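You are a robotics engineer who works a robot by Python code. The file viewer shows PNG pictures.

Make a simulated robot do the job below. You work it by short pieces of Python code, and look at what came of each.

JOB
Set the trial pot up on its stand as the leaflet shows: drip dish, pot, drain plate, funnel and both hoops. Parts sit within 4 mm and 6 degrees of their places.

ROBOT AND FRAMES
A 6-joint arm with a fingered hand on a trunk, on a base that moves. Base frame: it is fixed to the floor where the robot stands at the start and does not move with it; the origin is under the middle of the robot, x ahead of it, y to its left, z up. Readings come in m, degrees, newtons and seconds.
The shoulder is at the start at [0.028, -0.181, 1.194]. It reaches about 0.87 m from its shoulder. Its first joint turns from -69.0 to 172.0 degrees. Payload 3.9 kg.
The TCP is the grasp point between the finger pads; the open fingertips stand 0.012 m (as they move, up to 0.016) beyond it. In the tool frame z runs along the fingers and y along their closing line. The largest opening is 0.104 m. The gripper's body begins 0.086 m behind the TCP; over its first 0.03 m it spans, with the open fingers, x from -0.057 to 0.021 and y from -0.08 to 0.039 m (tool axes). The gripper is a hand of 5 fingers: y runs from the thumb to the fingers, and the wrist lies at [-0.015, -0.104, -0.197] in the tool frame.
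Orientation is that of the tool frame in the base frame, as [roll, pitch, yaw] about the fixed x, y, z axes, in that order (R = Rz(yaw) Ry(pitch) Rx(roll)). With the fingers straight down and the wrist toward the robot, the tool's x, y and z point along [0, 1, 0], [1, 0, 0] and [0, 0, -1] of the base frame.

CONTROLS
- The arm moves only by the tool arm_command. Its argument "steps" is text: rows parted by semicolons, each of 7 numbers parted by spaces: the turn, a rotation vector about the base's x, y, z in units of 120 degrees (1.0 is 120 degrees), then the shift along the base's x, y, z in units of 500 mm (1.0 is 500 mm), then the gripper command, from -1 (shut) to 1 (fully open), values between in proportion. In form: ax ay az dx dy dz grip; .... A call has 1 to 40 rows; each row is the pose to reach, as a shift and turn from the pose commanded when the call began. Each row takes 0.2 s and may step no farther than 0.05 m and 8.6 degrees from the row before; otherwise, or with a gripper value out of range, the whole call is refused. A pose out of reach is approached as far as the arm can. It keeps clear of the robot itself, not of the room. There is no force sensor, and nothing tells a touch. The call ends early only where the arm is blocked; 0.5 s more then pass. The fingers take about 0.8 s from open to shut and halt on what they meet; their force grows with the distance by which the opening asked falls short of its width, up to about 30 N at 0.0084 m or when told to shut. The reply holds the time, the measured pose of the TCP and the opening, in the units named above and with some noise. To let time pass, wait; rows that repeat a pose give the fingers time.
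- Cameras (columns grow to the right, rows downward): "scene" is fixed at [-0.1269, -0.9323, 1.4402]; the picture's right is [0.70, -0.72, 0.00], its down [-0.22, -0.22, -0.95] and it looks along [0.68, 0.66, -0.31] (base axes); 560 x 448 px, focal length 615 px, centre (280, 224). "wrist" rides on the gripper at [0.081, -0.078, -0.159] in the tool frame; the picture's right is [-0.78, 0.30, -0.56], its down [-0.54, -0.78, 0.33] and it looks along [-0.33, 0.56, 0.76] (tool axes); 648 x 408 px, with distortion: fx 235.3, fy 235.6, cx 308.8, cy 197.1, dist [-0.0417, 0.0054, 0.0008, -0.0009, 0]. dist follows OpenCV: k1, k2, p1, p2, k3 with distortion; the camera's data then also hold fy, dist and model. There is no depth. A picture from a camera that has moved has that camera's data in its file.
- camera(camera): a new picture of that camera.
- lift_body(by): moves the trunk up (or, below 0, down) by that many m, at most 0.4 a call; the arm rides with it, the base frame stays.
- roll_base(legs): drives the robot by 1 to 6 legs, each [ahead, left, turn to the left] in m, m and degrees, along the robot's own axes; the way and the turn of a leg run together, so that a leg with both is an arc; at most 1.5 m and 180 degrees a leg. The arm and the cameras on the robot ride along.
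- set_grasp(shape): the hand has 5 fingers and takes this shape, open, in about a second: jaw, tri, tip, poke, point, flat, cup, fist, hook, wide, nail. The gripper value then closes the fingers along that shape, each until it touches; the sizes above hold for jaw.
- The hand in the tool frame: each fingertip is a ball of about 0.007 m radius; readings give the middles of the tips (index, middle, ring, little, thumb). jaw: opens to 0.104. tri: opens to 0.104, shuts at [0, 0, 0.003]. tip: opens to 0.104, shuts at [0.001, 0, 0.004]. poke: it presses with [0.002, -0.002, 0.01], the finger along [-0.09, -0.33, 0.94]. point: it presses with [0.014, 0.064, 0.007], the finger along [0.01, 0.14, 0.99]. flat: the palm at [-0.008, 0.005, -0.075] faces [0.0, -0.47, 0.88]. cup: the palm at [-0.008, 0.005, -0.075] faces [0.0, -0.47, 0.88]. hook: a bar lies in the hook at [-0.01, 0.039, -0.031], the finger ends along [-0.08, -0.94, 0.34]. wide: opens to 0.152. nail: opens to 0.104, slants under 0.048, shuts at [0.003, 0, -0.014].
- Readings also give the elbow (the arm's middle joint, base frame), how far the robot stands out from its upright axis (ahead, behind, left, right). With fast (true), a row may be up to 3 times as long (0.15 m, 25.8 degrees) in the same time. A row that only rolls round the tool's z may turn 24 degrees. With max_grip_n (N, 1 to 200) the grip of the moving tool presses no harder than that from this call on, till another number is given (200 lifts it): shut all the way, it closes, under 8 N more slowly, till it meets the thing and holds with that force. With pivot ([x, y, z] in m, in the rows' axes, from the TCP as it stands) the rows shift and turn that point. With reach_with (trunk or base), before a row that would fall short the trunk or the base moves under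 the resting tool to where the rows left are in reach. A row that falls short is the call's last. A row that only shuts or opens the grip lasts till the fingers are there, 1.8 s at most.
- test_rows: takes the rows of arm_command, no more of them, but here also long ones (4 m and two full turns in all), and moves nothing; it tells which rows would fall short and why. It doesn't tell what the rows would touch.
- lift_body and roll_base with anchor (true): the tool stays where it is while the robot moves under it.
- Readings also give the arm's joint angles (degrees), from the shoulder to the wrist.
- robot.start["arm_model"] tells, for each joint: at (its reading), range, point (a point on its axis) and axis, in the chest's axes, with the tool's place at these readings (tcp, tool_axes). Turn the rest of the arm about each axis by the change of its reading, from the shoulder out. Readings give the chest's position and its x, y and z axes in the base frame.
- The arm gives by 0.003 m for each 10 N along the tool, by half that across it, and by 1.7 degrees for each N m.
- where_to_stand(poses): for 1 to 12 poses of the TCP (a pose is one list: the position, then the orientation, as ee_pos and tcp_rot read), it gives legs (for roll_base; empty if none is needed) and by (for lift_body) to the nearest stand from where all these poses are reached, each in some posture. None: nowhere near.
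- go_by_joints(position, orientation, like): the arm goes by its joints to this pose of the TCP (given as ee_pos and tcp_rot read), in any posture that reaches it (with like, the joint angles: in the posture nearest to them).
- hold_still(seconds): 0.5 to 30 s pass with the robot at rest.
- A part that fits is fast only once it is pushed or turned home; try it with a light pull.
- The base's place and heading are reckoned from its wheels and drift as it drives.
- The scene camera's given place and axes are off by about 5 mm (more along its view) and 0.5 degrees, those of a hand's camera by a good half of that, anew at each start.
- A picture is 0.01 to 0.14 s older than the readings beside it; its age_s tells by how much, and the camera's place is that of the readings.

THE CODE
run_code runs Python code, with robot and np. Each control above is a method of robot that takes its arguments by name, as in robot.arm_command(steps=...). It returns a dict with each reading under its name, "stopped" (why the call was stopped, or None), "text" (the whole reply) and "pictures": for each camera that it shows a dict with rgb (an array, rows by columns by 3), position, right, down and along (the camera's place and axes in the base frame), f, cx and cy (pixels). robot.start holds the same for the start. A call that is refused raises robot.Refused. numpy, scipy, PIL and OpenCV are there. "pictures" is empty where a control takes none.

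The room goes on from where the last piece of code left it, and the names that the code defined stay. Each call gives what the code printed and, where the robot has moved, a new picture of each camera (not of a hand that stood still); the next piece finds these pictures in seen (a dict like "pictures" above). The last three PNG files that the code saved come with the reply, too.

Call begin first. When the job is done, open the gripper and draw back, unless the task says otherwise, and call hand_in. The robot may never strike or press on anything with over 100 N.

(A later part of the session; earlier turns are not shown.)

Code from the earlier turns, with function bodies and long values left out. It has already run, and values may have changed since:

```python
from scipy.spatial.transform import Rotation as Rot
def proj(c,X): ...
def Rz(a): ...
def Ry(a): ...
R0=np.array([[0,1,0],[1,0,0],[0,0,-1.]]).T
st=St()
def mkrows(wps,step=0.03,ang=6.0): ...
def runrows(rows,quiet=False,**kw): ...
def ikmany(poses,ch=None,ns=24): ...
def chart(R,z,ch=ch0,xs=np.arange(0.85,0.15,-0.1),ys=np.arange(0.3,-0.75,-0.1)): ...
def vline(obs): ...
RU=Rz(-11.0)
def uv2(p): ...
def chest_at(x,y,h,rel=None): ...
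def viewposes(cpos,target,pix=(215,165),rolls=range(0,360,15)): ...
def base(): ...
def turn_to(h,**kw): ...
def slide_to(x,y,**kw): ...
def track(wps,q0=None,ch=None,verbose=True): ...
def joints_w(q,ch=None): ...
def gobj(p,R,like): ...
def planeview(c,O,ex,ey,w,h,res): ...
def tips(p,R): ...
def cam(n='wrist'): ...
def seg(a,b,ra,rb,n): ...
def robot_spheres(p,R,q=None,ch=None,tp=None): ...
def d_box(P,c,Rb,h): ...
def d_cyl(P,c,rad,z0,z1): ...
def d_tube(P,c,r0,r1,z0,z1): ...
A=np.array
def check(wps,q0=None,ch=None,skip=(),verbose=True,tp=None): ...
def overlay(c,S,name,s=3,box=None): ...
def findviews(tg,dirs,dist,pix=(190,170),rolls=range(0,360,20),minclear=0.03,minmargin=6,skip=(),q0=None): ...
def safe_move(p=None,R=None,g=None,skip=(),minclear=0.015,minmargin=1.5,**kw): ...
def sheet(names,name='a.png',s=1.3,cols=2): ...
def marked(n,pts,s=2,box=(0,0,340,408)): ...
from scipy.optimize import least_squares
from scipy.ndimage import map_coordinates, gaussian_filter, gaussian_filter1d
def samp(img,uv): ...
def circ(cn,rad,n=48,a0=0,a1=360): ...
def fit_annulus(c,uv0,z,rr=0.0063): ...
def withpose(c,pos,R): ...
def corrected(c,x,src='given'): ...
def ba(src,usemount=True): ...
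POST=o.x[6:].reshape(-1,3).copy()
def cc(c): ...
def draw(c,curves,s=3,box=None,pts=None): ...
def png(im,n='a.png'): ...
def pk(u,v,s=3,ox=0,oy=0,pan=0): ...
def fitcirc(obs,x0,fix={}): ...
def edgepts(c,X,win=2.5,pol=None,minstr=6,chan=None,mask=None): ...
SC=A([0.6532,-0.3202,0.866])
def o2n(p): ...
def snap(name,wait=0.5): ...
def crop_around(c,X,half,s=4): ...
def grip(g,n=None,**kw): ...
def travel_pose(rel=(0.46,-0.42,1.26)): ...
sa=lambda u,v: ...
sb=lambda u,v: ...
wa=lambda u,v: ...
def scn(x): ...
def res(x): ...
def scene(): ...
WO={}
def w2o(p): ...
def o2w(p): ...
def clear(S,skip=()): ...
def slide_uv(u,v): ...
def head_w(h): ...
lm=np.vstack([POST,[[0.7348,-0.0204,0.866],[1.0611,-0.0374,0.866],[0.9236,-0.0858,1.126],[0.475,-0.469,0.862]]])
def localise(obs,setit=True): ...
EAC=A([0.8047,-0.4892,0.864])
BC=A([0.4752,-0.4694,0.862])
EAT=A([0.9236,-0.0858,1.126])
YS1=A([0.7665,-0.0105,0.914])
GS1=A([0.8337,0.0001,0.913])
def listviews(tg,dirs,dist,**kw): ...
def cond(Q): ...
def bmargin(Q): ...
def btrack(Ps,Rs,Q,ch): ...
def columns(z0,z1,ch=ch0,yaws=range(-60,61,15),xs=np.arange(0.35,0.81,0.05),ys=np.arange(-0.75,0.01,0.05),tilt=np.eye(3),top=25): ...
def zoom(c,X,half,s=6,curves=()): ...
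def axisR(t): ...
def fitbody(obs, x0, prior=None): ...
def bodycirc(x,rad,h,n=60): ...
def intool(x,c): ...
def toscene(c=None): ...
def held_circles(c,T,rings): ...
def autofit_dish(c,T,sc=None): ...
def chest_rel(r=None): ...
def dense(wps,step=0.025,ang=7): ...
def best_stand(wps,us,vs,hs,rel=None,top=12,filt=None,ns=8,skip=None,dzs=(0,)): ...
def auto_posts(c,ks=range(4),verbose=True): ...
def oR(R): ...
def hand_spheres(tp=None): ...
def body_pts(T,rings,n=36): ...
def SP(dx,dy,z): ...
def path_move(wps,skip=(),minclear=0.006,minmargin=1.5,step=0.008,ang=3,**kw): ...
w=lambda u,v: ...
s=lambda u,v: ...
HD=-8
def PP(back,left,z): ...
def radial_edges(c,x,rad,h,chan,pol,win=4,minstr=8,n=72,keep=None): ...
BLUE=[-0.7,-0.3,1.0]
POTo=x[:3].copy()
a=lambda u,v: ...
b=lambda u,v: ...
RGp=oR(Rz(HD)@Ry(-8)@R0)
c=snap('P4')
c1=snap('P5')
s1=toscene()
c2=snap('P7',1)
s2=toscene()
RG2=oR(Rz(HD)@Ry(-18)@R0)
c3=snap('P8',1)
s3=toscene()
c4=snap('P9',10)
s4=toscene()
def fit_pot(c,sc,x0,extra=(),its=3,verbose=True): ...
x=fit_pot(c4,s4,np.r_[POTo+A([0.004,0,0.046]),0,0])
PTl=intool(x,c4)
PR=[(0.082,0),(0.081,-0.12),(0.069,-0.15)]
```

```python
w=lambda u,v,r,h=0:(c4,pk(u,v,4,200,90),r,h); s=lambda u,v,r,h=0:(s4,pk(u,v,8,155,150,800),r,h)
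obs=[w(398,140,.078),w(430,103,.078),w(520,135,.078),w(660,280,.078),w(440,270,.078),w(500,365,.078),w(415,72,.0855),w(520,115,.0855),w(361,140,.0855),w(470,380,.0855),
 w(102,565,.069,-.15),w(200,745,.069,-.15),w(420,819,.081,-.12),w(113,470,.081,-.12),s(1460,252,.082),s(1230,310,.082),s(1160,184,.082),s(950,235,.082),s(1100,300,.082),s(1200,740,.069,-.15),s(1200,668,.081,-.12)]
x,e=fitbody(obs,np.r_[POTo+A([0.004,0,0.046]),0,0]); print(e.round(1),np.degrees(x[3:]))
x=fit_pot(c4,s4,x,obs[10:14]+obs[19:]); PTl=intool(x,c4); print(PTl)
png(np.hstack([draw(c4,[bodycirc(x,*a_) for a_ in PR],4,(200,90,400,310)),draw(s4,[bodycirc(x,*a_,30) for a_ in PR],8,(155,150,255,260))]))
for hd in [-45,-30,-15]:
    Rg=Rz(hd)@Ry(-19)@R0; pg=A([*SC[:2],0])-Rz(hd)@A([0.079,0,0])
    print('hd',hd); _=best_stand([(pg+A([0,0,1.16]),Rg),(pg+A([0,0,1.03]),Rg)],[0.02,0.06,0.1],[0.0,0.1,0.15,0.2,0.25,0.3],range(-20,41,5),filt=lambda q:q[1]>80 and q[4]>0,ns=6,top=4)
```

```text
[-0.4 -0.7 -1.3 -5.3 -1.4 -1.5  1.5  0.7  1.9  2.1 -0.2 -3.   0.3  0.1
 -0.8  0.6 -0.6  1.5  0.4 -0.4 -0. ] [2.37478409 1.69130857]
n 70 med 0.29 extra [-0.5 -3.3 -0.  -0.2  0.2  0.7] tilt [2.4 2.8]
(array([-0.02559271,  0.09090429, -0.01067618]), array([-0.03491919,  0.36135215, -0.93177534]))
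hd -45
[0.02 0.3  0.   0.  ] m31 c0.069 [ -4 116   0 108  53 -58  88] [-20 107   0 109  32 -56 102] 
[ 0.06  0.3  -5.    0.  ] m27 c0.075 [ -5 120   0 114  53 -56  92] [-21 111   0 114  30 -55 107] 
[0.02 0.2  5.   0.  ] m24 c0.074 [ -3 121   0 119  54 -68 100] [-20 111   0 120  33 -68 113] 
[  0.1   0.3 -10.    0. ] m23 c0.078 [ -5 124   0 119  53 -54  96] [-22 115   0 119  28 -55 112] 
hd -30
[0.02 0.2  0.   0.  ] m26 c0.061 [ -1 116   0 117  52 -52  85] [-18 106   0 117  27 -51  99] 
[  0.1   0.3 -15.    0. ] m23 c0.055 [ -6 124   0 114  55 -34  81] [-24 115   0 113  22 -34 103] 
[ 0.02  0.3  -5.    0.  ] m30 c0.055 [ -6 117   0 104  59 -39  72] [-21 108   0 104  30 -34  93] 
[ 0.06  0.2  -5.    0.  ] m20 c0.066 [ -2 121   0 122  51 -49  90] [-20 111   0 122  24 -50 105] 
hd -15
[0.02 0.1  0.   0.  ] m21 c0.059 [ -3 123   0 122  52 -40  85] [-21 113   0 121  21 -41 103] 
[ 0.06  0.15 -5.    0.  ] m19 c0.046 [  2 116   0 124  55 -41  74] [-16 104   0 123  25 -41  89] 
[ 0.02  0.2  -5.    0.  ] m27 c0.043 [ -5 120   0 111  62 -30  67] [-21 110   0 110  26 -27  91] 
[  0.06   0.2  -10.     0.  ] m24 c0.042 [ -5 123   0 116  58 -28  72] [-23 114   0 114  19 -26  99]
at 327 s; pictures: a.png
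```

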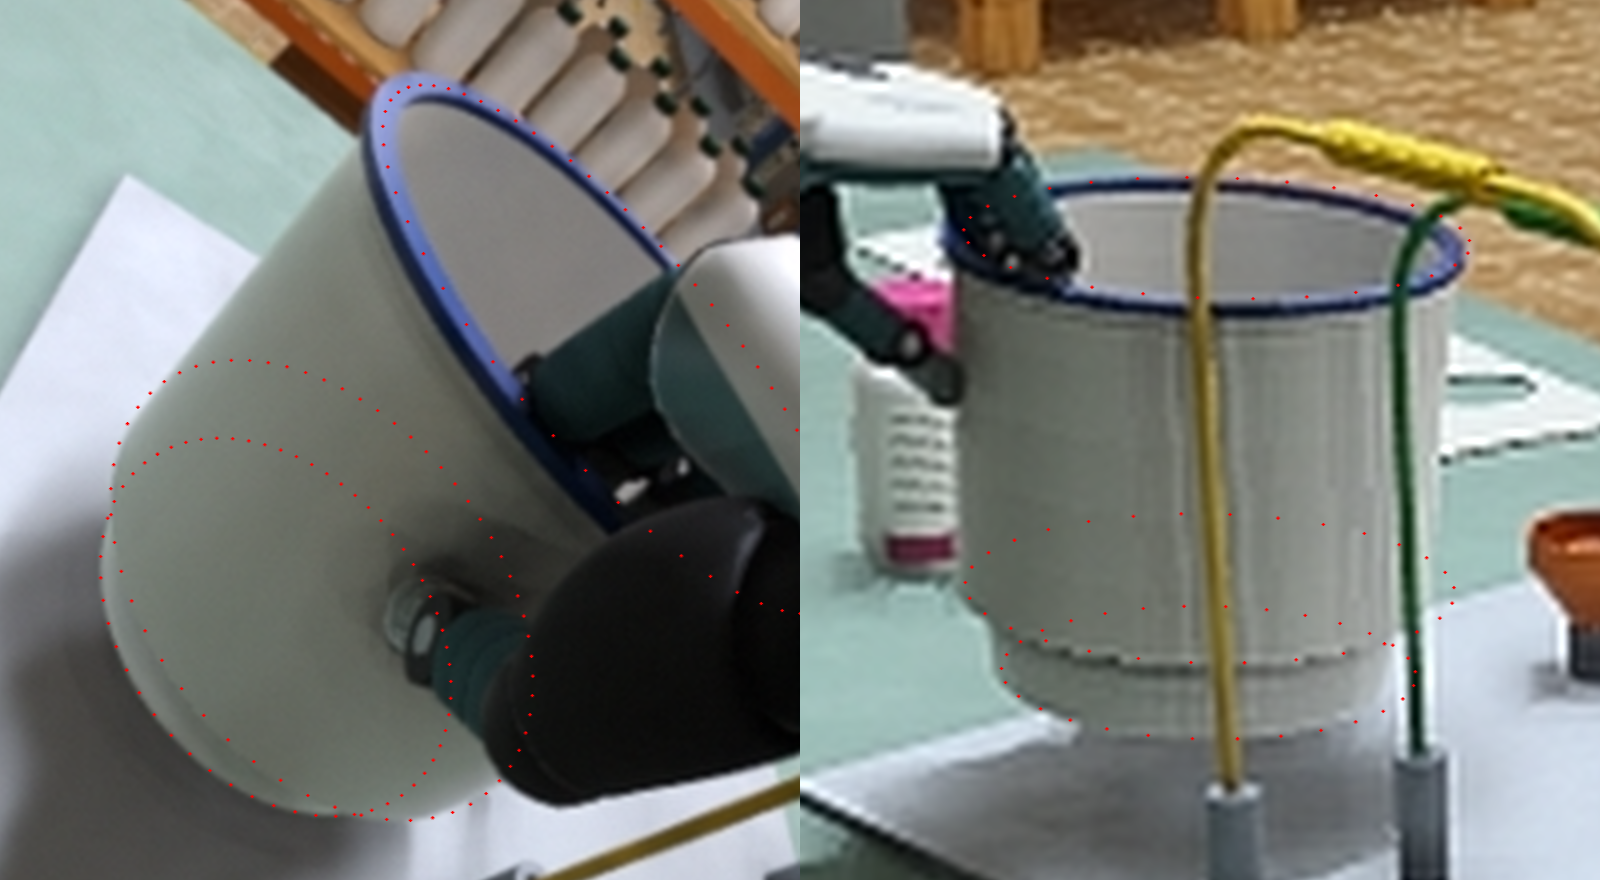

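```python
WO.pop('pot')
PPts=body_pts(PTl,[(0.085,0),(0.081,-0.04),(0.081,-0.08),(0.081,-0.12),(0.069,-0.15)])
def held_clear(wps,pts,skip=()):
    out=(9,'')
    for p,R,g in mkrows([(A(w[0],float),w[1],0) for w in wps],0.01,3):
        Pw=o2w(p+pts@R.T); out=min(out,min([(round(float(f(Pw).min()),3),k) for k,f in WO.items() if k not in skip]))
    return out
b=base(); Hb=Rz(b[2])
pc=np.r_[b[:2],0]+Hb@A([0.5,-0.47,1.27]); Rcarry=Hb@Rz(-35)@Ry(-20)@R0
wps=[(st.p+A([-0.01,0.025,0.03]),st.R),(st.p+A([-0.03,0.03,0.2]),st.R),(pc,Rcarry)]
print(held_clear(wps,PPts))
path_move(wps,step=0.015,ang=3)
c=snap('P10'); sc=toscene()
png(draw(c,held_circles(c,PTl,PR),4,(200,90,400,310)))
print('lowest',(st.p+PPts@st.R.T)[:,2].min())
```

```text
(0.022, 'green')
margin -0 maxstep 4 clear (0.07, 'yellow') end [  9. 131.   0. 115.  73. -54.  80.]
Traceback (most recent call last):
  File "code79", line 13, in <module>
    path_move(wps,step=0.015,ang=3)
    ~~~~~~~~~^^^^^^^^^^^^^^^^^^^^^^
  File "code63", line 8, in path_move
    if mm<minmargin or cc_<minclear or ms>30: raise RuntimeError('path refused')
                                              ^^^^^^^^^^^^^^^^^^^^^^^^^^^^^^^^^^
RuntimeError: path refused
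at 327 s; pictures: none, as the robot has not moved
```

```python
Rm=Hb@Rz(-62)@Ry(-19)@R0
wps=[(st.p+A([-0.01,0.025,0.03]),st.R),(st.p+A([-0.04,0.03,0.14]),Rm),(pc,Rcarry)]
print(held_clear(wps,PPts))
path_move(wps,step=0.015,ang=3)
c=snap('P10'); sc=toscene()
png(draw(c,held_circles(c,PTl,PR),4,(200,90,400,310)))
print('lowest',(st.p+PPts@st.R.T)[:,2].min())
```

```text
(0.022, 'green')
margin 13 maxstep 4 clear (0.07, 'yellow') end [  9. 131.   0. 115.  73. -54.  80.]
t 331.5 pos [0.6412, 0.384, 1.2696] rot [160.0, -0.2, 125.9] open 0.0079 J [8.4, 132.2, 0.0, 114.9, 72.8, -53.2, 80.4] base [0.0326, 0.0637, 71.0] stopped None
lowest 1.1584415432956987
at 332 s; pictures: scene, wrist, a.png
```

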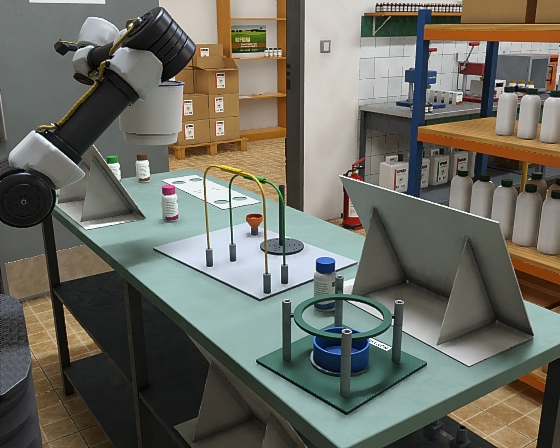

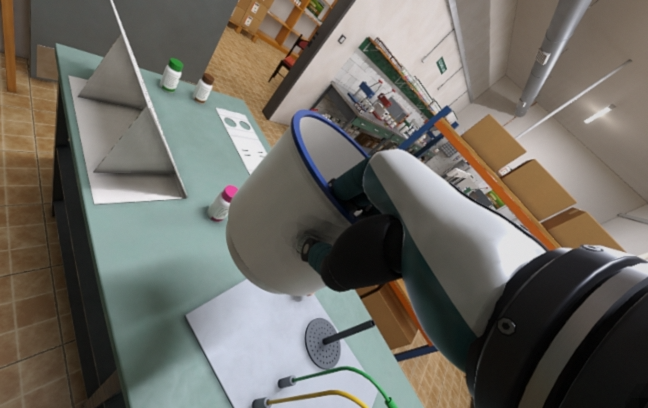

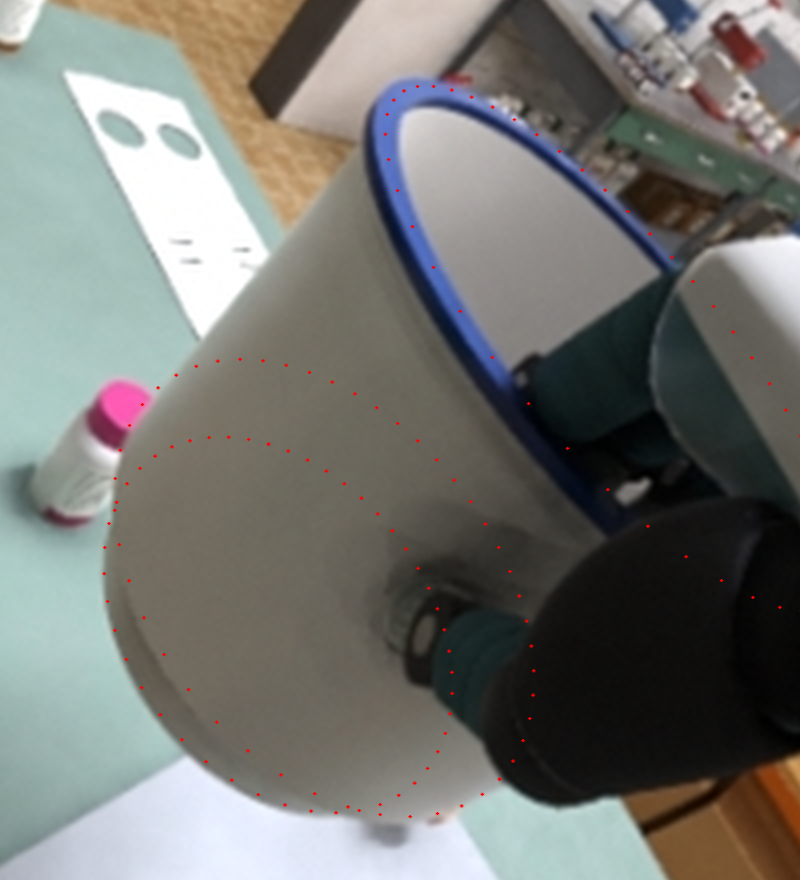

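```python
head_w(0); slide_uv(0.05,0.2)
c=snap('Q0'); sc=toscene()
png(draw(c,[w2o(lm),w2o([YS1,GS1,EAC])]+held_circles(c,PTl,PR[:1]),2.5))
```

```text
t 335.4 pos [0.5469, -0.3897, 1.2705] rot [159.8, -0.1, 56.1] open 0.0079 J [8.4, 132.3, 0.0, 115.0, 72.7, -53.3, 80.7] base [0.0359, 0.0627, 1.6] stopped None
t 337.2 pos [0.5428, -0.2891, 1.2686] rot [159.9, -0.2, 56.3] open 0.0076 J [8.4, 131.9, 0.0, 115.0, 72.5, -53.4, 80.5] base [0.0298, 0.1611, 1.7] stopped None
at 338 s; pictures: scene, wrist, a.png
```

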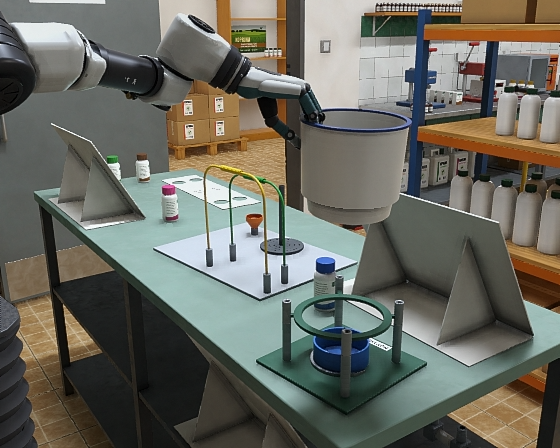

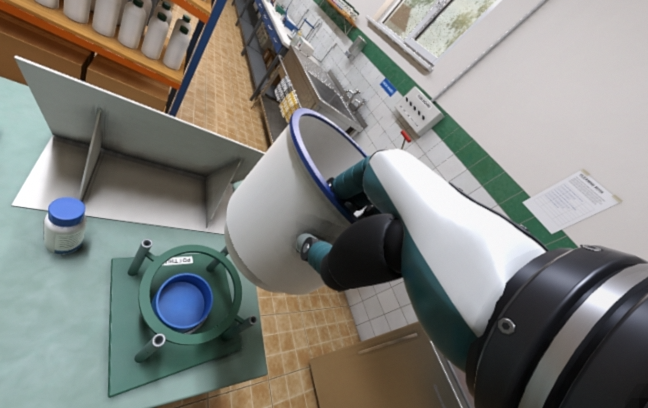

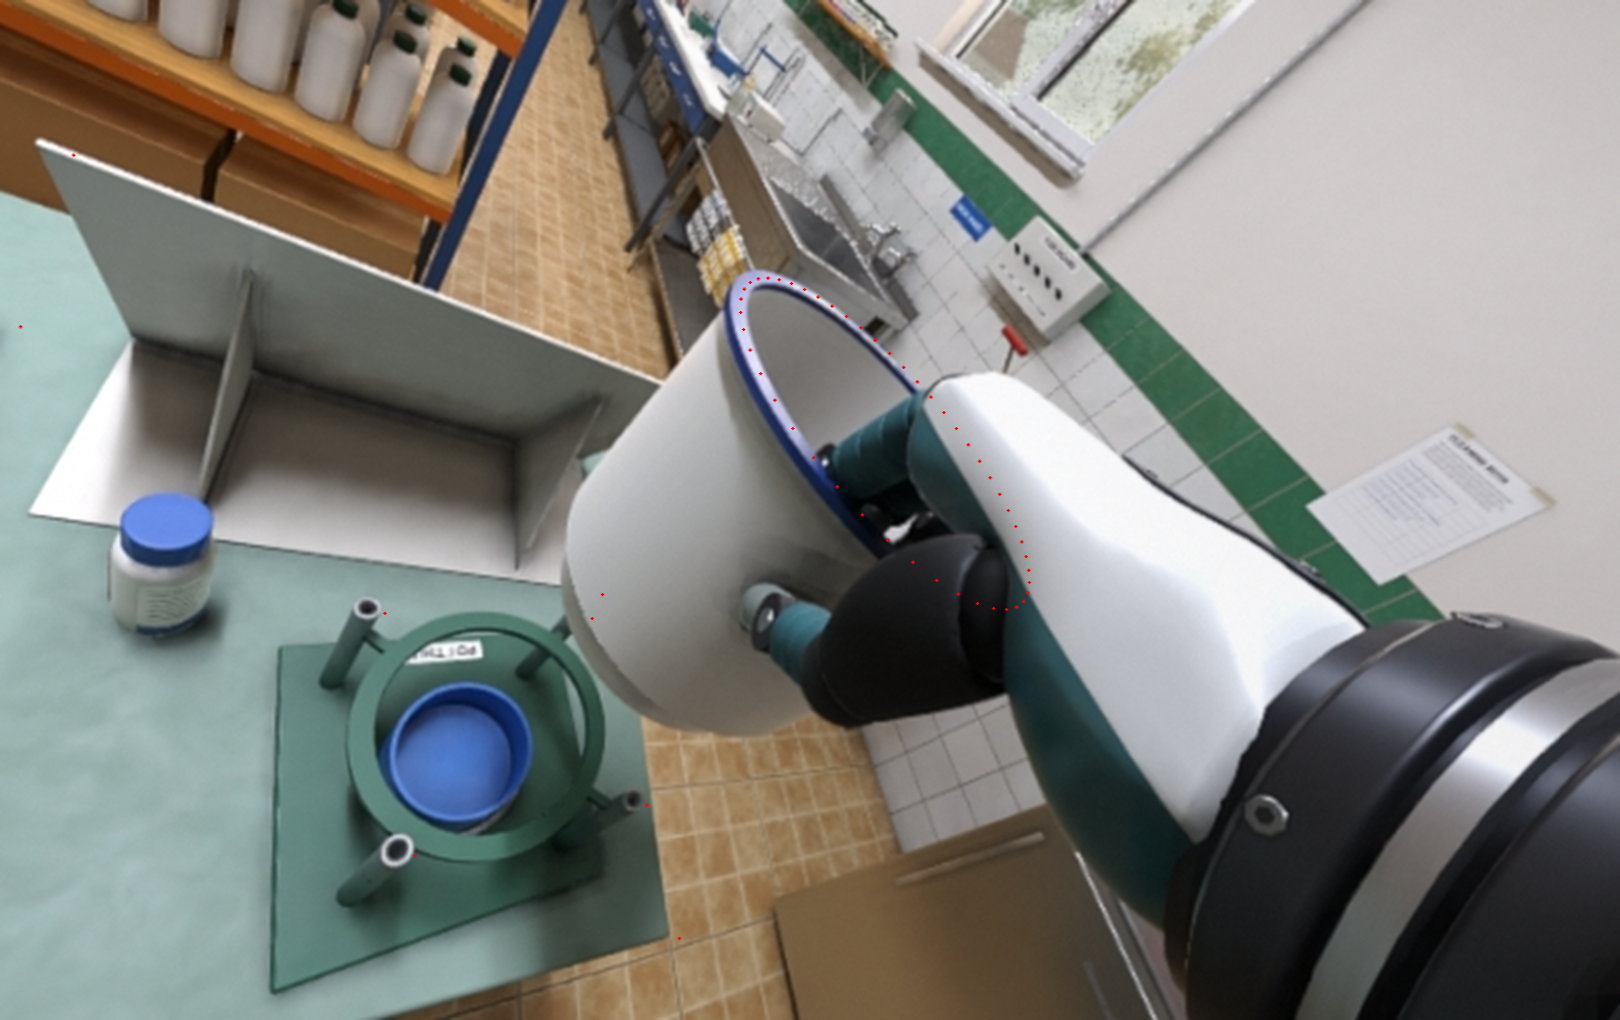

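```python
PC3=A([0.5492,-0.2074,0.866])
obsQ=[(c,POST[0],wa(634,800)),(c,POST[2],wa(367,607)),(c,POST[3],wa(398,850)),(c,EAT,wa(38,141)),(c,BC,wa(669,936)),(c,PC3,wa(273,989))]
localise(obsQ)
sc=toscene(sc)
x=fit_pot(c,sc,autofit_dish(c,PTl)); PTl=intool(x,c); print(PTl)
def place_pose(T,origin,axis=(0,0,1),R=None):
    R=st.R if R is None else R
    Rn=Rot.align_vectors([axis],[R@T[1]])[0].as_matrix()@R
    return A(origin)-Rn@T[0],Rn
p,R=place_pose(PTl,w2o([*SC[:2],0.96+0.15+0.035]))
print(held_clear([(p,R)],PPts))
path_move([(p,R)],step=0.012,ang=2)
c=snap('Q1'); sc=toscene(); obsQ+=auto_posts(c,[2,3])
x=fit_pot(c,sc,autofit_dish(c,PTl))
png(draw(c,[w2o(POST),w2o(circ([*SC[:2],0.96],0.073))]+[bodycirc(x,*a_) for a_ in PR],4,(140,90,400,380)))
png(draw(sc,[w2o(POST),w2o(circ([*SC[:2],0.96],0.073))]+[bodycirc(x,*a_) for a_ in PR],6,(265,180,425,360)),'b.png')
```

```text
odo [-0.0487 -0.0209 -0.0005] 1.73 res [-0.1 -0.2 -0.2  0.1 -0.7  0.5  0.5 -0.4  0.2 -1.2  0.3  0.6 -0.3]
n 52 med 0.29 extra [] tilt [ 2.9 -1. ]
(array([-0.02364503,  0.08688723, -0.0096811 ]), array([-0.04932264,  0.35721039, -0.93272076]))
(0.021, 'posts')
margin 18 maxstep 4 clear (0.109, 'posts') end [-12. 120.   0. 124.  38. -60. 104.]
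t 341.1 pos [0.5623, -0.2603, 1.1035] rot [159.3, 2.5, 56.2] open 0.0078 J [-11.2, 120.4, 0.0, 124.6, 39.2, -60.3, 104.9] base [0.0299, 0.1609, 1.7] stopped None
2 [ 1.7 -0.7] 114
3 [ 1.6 -0.8] 165
n 65 med 0.35 extra [] tilt [0.9 0.3]
at 342 s; pictures: scene, wrist, a.png, b.png
```

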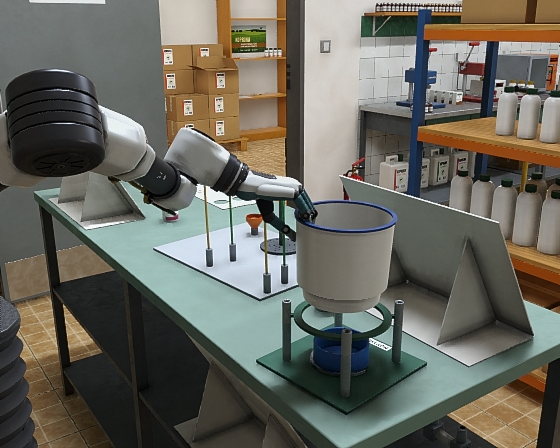

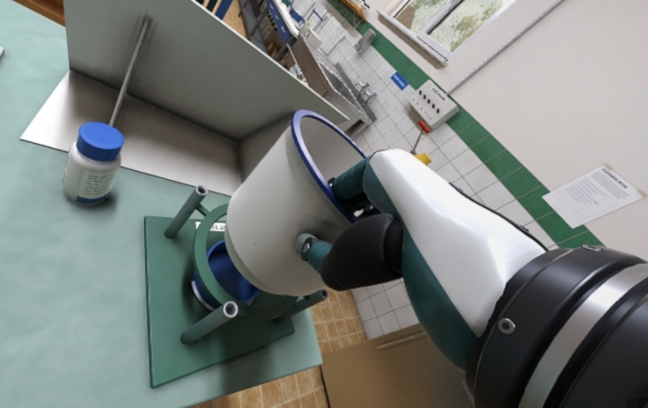

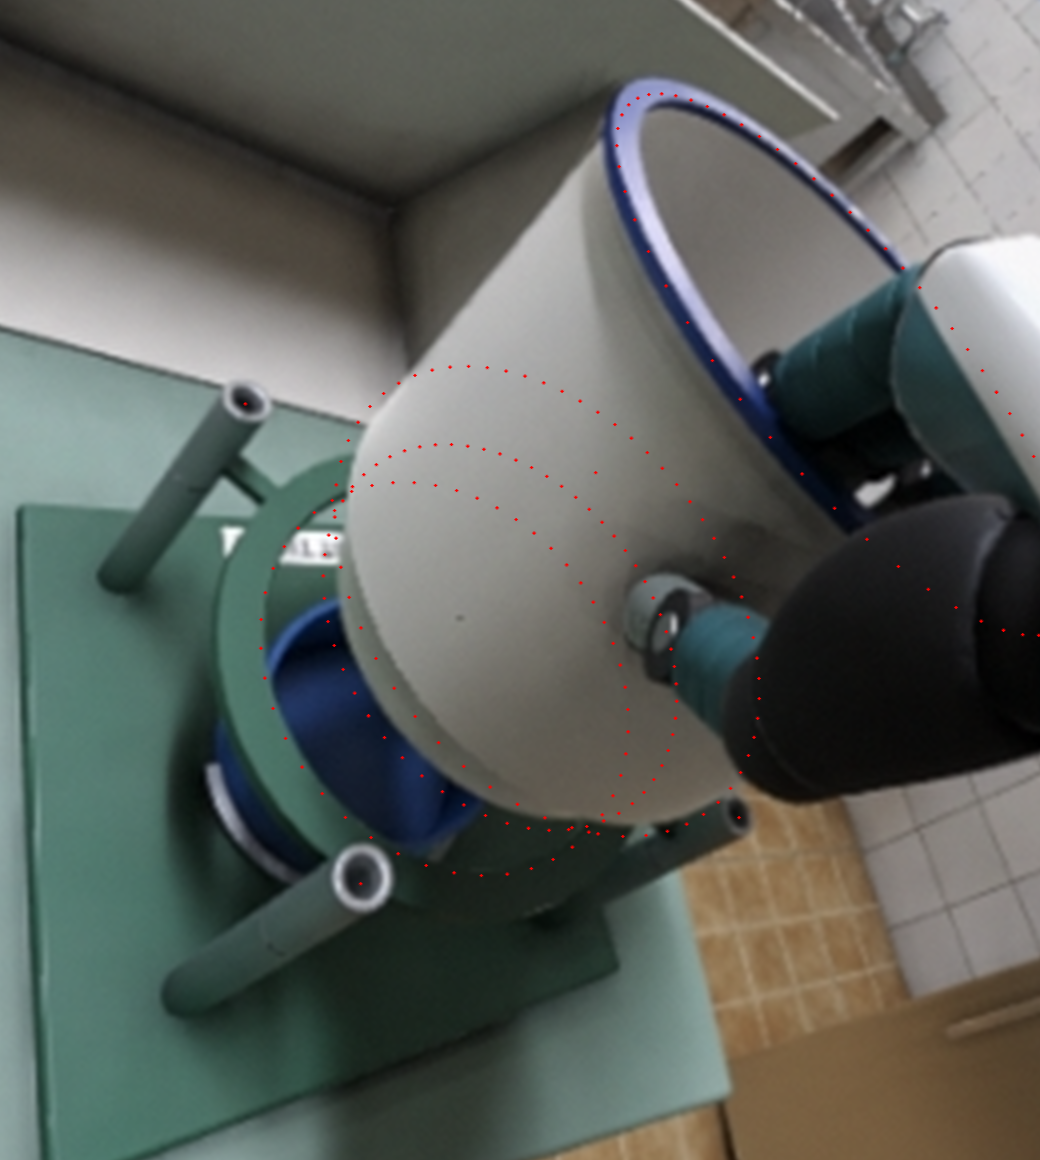

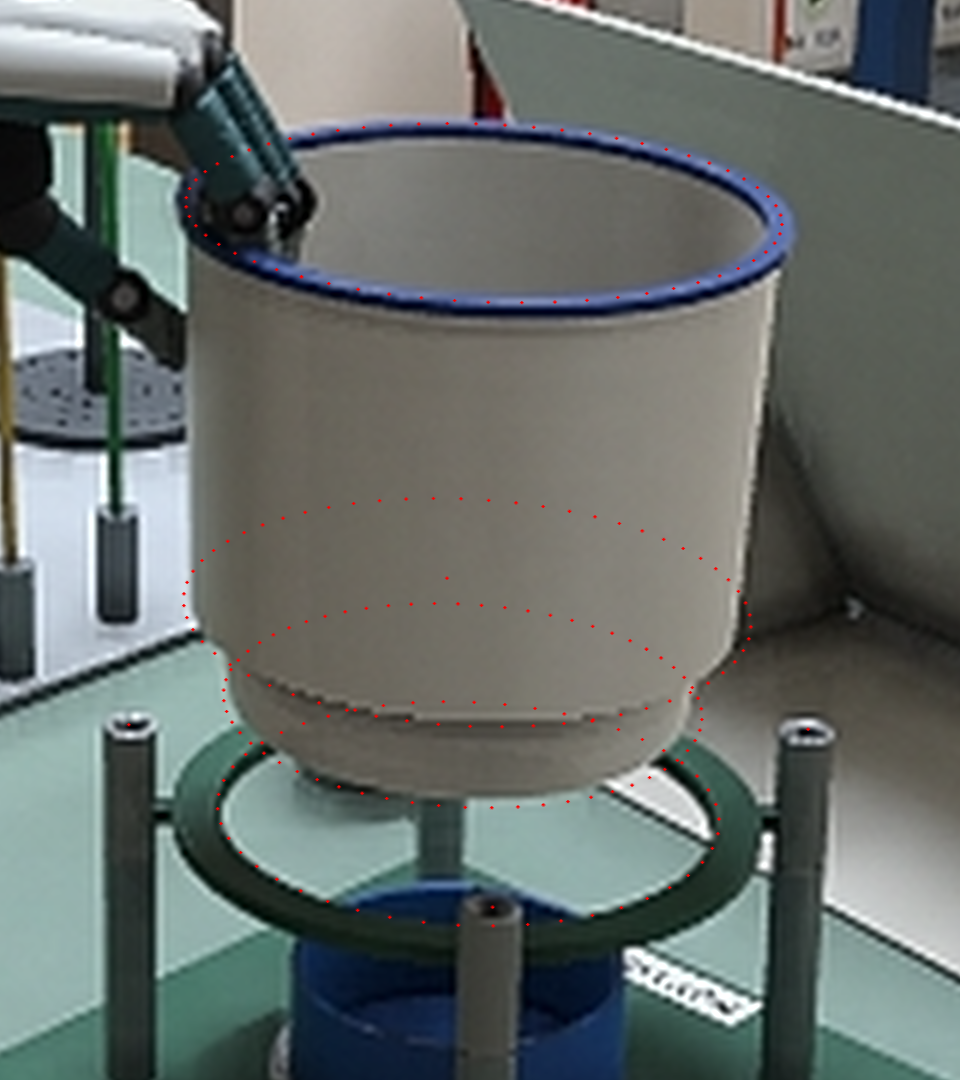

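```python
localise(obsQ); sc=toscene(sc)
w=lambda u,v:(c,pk(u,v,4,140,90)); s=lambda u,v:(sc,pk(u,v,6,265,180))
groups={'body':[s(190,600),s(741,620),s(500,718),s(300,690),s(640,705),w(350,500),w(380,650),w(470,765),w(640,822)],
 'foot':[s(229,685),s(690,710),s(480,797),s(320,772),s(610,780),w(338,570),w(400,725),w(500,806)],
 'rimtop_in':[w(641,150),w(670,108),w(760,143),w(690,280),w(740,360),s(763,226),s(510,291),s(400,283),s(650,277)],
 'rimbot_in':[s(470,139),s(620,158),s(330,146)],
 'rim_out':[w(655,79),w(760,120),w(850,198),s(795,228),s(178,205),s(470,123),s(650,150)],
 'rimbot_out':[w(603,140),w(640,275),w(740,425),s(510,317),s(330,292),s(680,296)]}
aa=np.radians(np.arange(0,360,2.)); U=np.c_[np.cos(aa),np.sin(aa),0*aa]
def cres(c_,uv,x,rad,h):
    pp=proj(c_,x[:3]+(U*rad+A([0,0,h]))@axisR(x[3:5]).T); i=np.linalg.norm(pp-uv,axis=1).argmin()
    t=pp[(i+1)%len(pp)]-pp[i-1]; t/=np.linalg.norm(t); d=uv-pp[i]; return t[0]*d[1]-t[1]*d[0]
def res(y):
    dims={'body':(y[5],y[6]),'foot':(y[7],y[8]),'rimtop_in':(y[9],0),'rimbot_in':(y[9],y[11]),'rim_out':(y[10],0),'rimbot_out':(y[10],y[11])}
    return np.r_[[cres(c_,uv,y,*dims[k]) for k,g in groups.items() for c_,uv in g],(y[8]+0.15)/0.003,(y[9]-0.078)/0.001]
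o=least_squares(res,np.r_[x,0.079,-0.118,0.066,-0.149,0.078,0.085,-0.003],x_scale=0.001,loss='soft_l1'); y=o.x
print(y.round(4),np.degrees(y[3:5])); print(o.fun.round(1))
x=y[:5]; print('rim',o2w(x[:3])-SC,'foot',o2w(x[:3]+axisR(x[3:])@A([0,0,y[8]]))-SC)
```

```text
odo [-0.0483 -0.0208 -0.0001] 1.73 res [-0.  -0.5 -0.1 -0.2 -0.6  0.1  0.6 -0.9  0.3 -1.5  0.4  0.2 -0.2  0.5
 -0.3  1.3 -0. ]
[ 0.6128 -0.3226  1.1458  0.0135  0.0124  0.0784 -0.1215  0.0662 -0.1493
  0.0769  0.085  -0.0039] [0.77319502 0.70905281]
[ 0.1  0.2 -0.8 -0.4 -0.1 -0.6  1.1  1.5 -1.3  0.4 -0.2  0.1  0.5 -0.1
  0.5 -0.9 -0.1  0.  -0.6 -1.1 -0.3  0.   0.1  0.3  0.2 -0.3 -0.1 -0.6
  0.   0.6  1.5  0.7  0.4 -0.3 -0.8 -1.8 -0.7  0.3  0.   0.5 -0.5 -0.7
  0.2 -1.1]
rim [-0.00146959 -0.00131331  0.27988993] foot [-0.0032562   0.00075675  0.13056575]
at 342 s; pictures: none, as the robot has not moved
```

```python
PR=[(0.081,-0.001),(0.0784,-0.1215),(0.0662,-0.1493)]
xa=fit_pot(c,sc,x); BIAS=x-xa; print('bias',BIAS.round(4))
PTl=intool(x,c)
def correct_to(x,origin,c):
    # rigid correction of the commanded pose so that the fitted body gets upright at origin
    Rd=Rot.align_vectors([[0,0,1]],[axisR(x[3:])[:,2]])[0].as_matrix()
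    return A(origin)+Rd@(st.p-x[:3]),Rd@st.R
p,R=correct_to(x,w2o([*SC[:2],0.96+0.1215+0.036]),c)
path_move([(p,R),(p-A([0,0,0.028]),R)],step=0.005,ang=1)
c=snap('Q2'); sc=toscene()
x=fit_pot(c,sc,autofit_dish(c,PTl))+BIAS
print('rim',o2w(x[:3])-SC,'foot',o2w(x[:3]+axisR(x[3:])@A([0,0,-0.1215]))-SC)
png(draw(c,[w2o(POST),w2o(circ([*SC[:2],0.96],0.087))]+[bodycirc(x,*a_) for a_ in PR[:2]],4,(140,90,400,380)))
png(draw(sc,[w2o(POST)]+[bodycirc(x,*a_) for a_ in PR[:2]],6,(265,210,425,380)),'b.png')
```

```text
n 67 med 0.39 extra [] tilt [0.7 0.2]
bias [-0.     -0.0005  0.0016  0.002   0.0093]
margin 20 maxstep 4 clear (0.051, 'posts') end [-21. 117.   0. 123.  27. -61. 113.]
t 344.3 pos [0.5628, -0.2589, 1.0452] rot [158.1, 3.0, 56.0] open 0.008 J [-21.0, 118.3, 0.0, 124.0, 27.5, -61.2, 113.5] base [0.0299, 0.1609, 1.7] stopped None
n 65 med 0.47 extra [] tilt [-0.4 -0.9]
rim [-0.00166906 -0.00063626  0.22428677] foot [-0.00095427 -0.00130871  0.10279073]
at 345 s; pictures: scene, wrist, a.png, b.png
```

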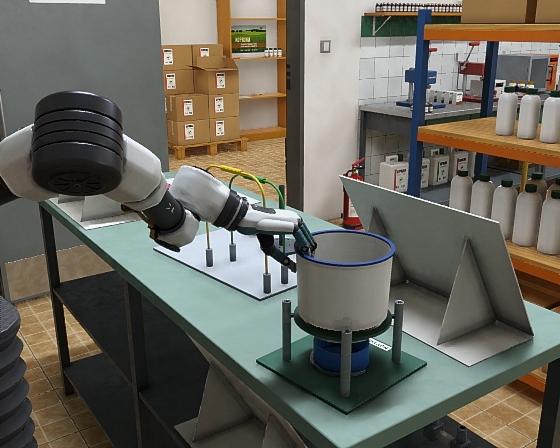

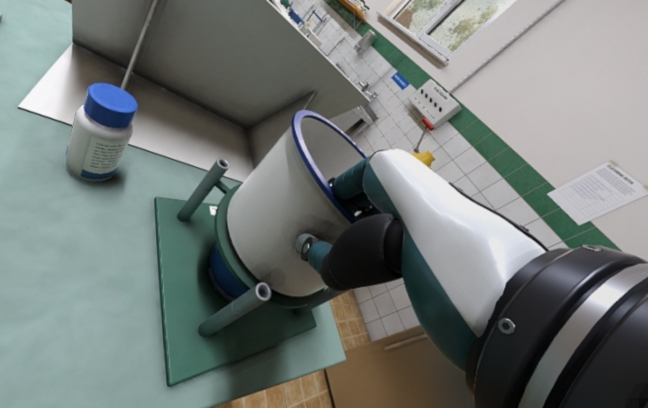

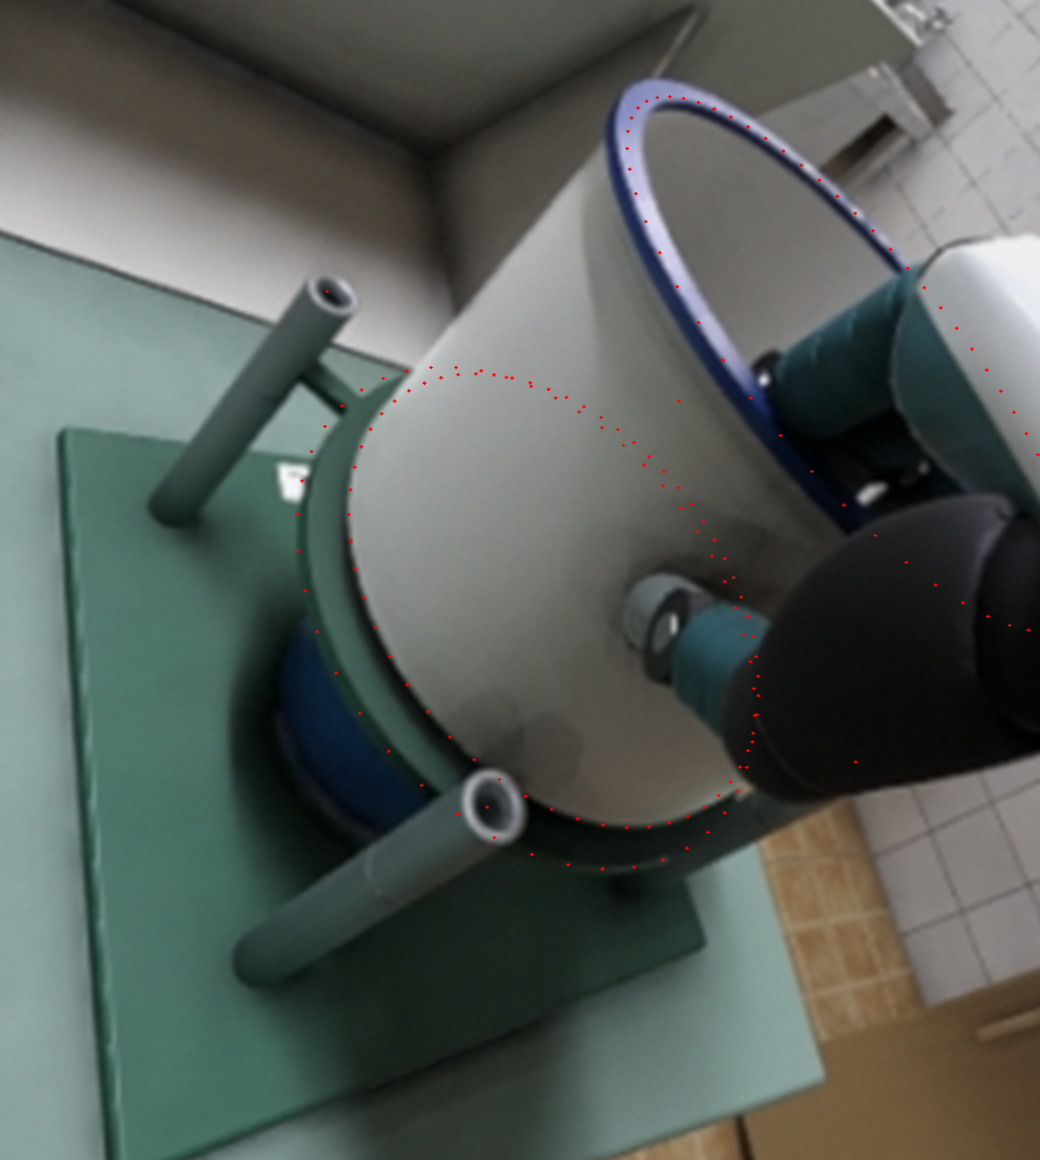

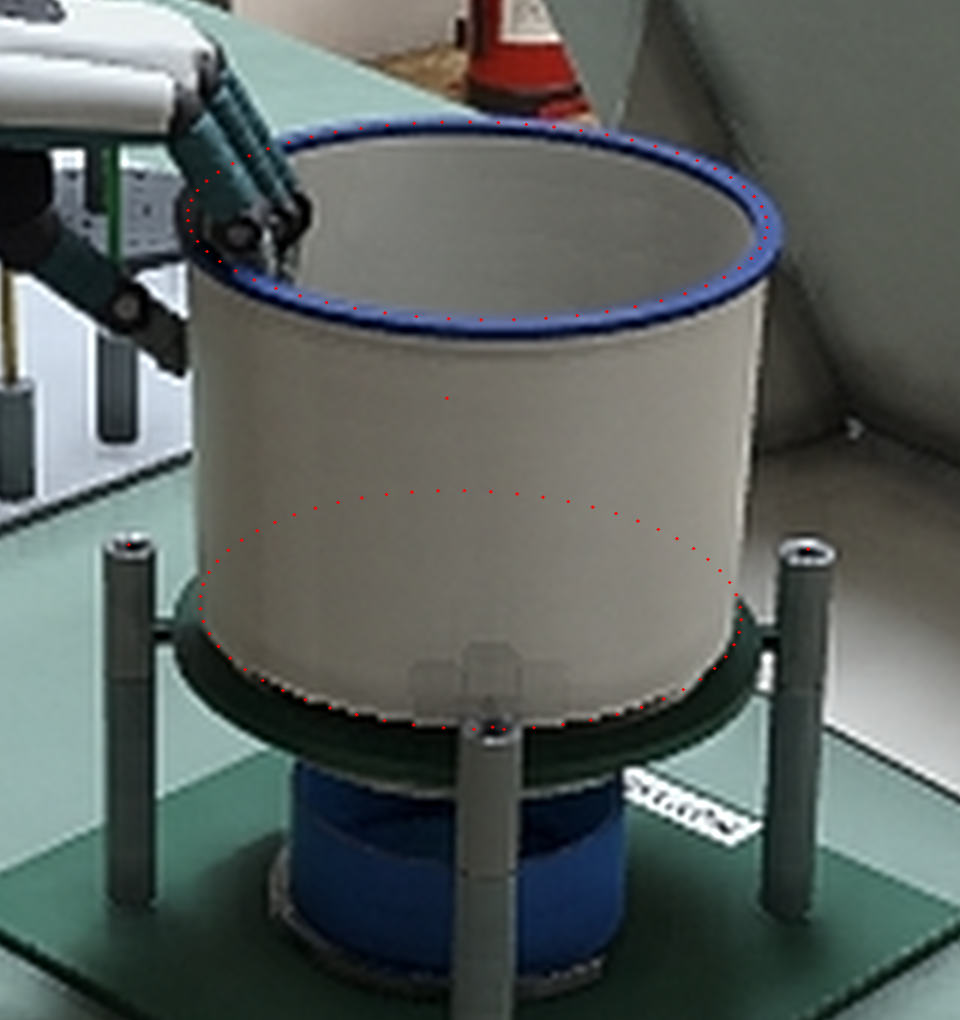

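```python
p=st.p+oR(np.eye(3))@A([0.0010,0.0011,0])
path_move([(p-A([0,0,0.003]),st.R),(p-A([0,0,0.0098]),st.R)],step=0.002)
c=snap('Q3'); sc=toscene()
x=fit_pot(c,sc,autofit_dish(c,PTl))+BIAS
print('rim',o2w(x[:3])-SC,'foot',o2w(x[:3]+axisR(x[3:])@A([0,0,-0.1215]))-SC)
png(draw(sc,[w2o(POST)]+[bodycirc(x,*a_) for a_ in PR[:2]],6,(265,210,425,380)),'b.png')
```

```text
margin 21 maxstep 1 clear (0.041, 'posts') end [-23. 118.   0. 123.  25. -60. 115.]
t 346.4 pos [0.5634, -0.2584, 1.0369] rot [158.0, 3.1, 56.0] open 0.0079 J [-23.0, 118.9, 0.0, 123.5, 26.0, -60.9, 115.4] base [0.0299, 0.1609, 1.7] stopped None
n 67 med 0.46 extra [] tilt [-1.  -0.9]
rim [-0.0006193   0.00053008  0.21662106] foot [ 5.54642157e-05 -1.30427257e-03  9.51367815e-02]
at 347 s; pictures: scene, wrist, b.png
```

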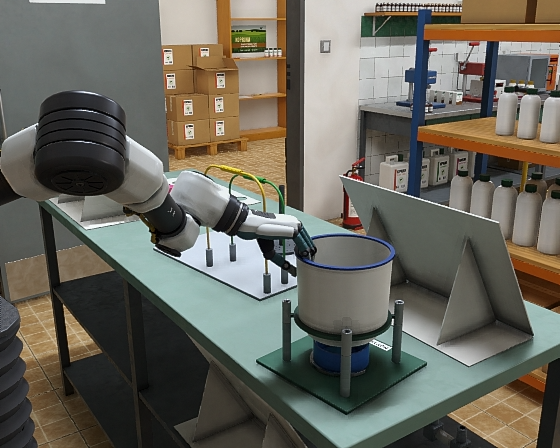

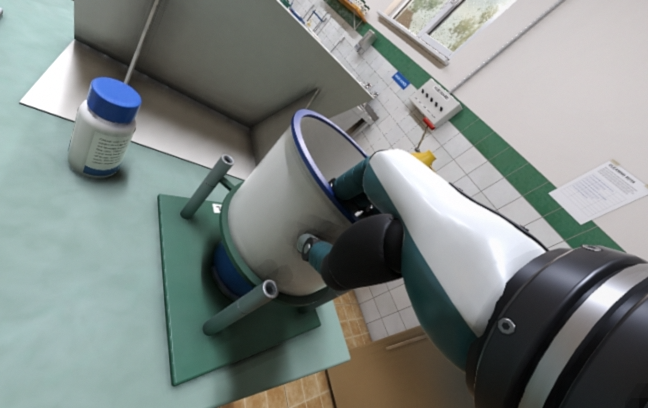

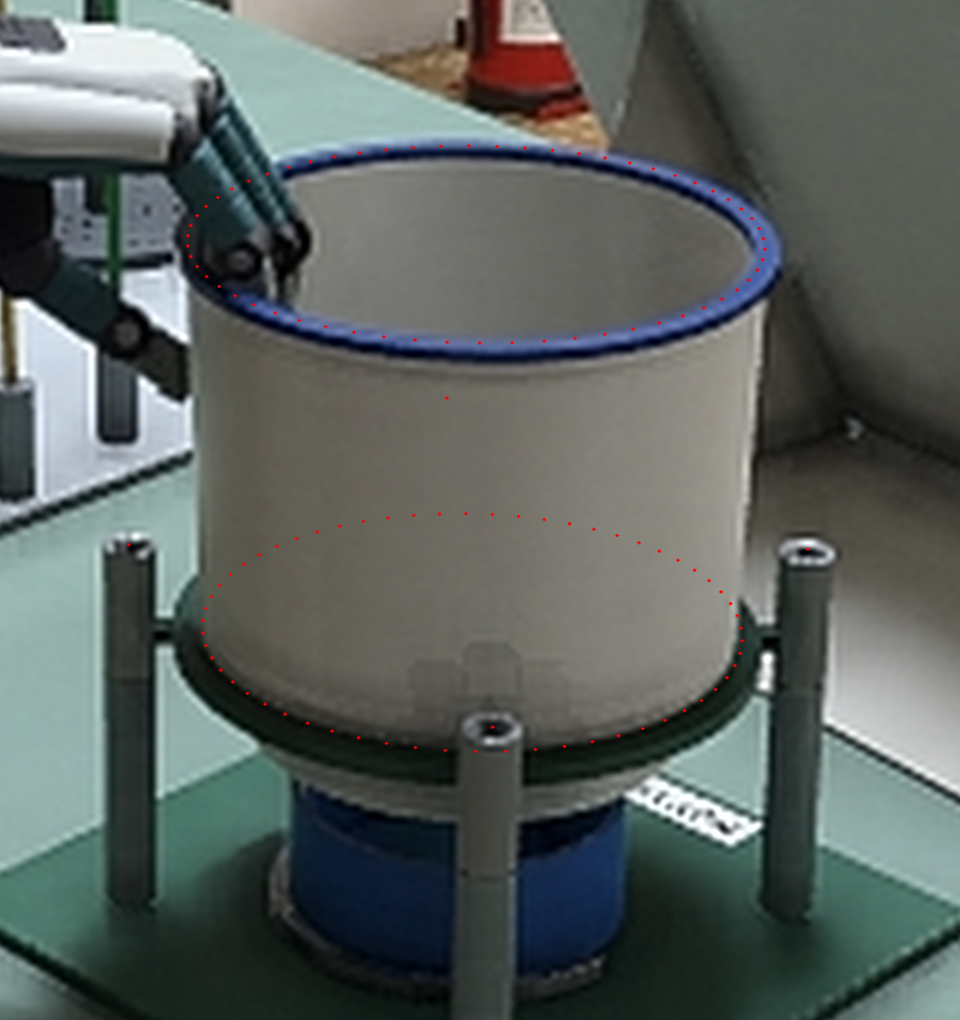

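```python
path_move([(st.p-A([0,0,0.0015]),st.R)],step=0.002)
runrows([(st.p,st.R,g) for g in np.linspace(-0.95,-0.1,14)])
c=snap('Q4')
inw=st.R[:,1].copy(); inw[2]=0; inw/=np.linalg.norm(inw)
path_move([(st.p+inw*0.003+A([0,0,0.01]),st.R),(st.p+inw*0.003+A([0,0,0.085]),st.R)],step=0.008)
c=snap('Q5'); sc=toscene()
WO['pot']=lambda P:d_tube(P,SC,0.076,0.085,0.96,1.083)
png(np.hstack([draw(sc,[w2o(circ([*SC[:2],1.081],0.081)),w2o(circ([*SC[:2],0.96],0.0784))],5,(265,210,425,380)),draw(c,[w2o(circ([*SC[:2],1.082],0.081)),w2o(POST)],3,(150,110,430,394))[:850]]))
```

```text
margin 21 maxstep 1 clear (0.04, 'posts') end [-24. 118.   0. 123.  25. -60. 115.]
t 347.6 pos [0.5631, -0.2584, 1.0368] rot [158.0, 3.0, 55.9] open 0.0074 J [-23.2, 119.0, 0.0, 123.4, 26.0, -60.8, 115.7] base [0.0299, 0.1609, 1.7] stopped None
t 351.4 pos [0.5649, -0.2598, 1.0342] rot [158.0, 3.1, 56.0] open 0.0453 J [-23.6, 119.0, 0.0, 123.2, 25.6, -60.6, 115.9] base [0.0299, 0.1609, 1.7] stopped None
margin 21 maxstep 3 clear (0.036, 'posts') end [-11. 122.   0. 123.  40. -59. 104.]
t 355.5 pos [0.5665, -0.2579, 1.1193] rot [158.0, 3.1, 56.1] open 0.0456 J [-10.9, 123.4, 0.0, 123.6, 40.4, -59.1, 105.6] base [0.0299, 0.1609, 1.7] stopped None
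at 356 s; pictures: scene, wrist, a.png
```

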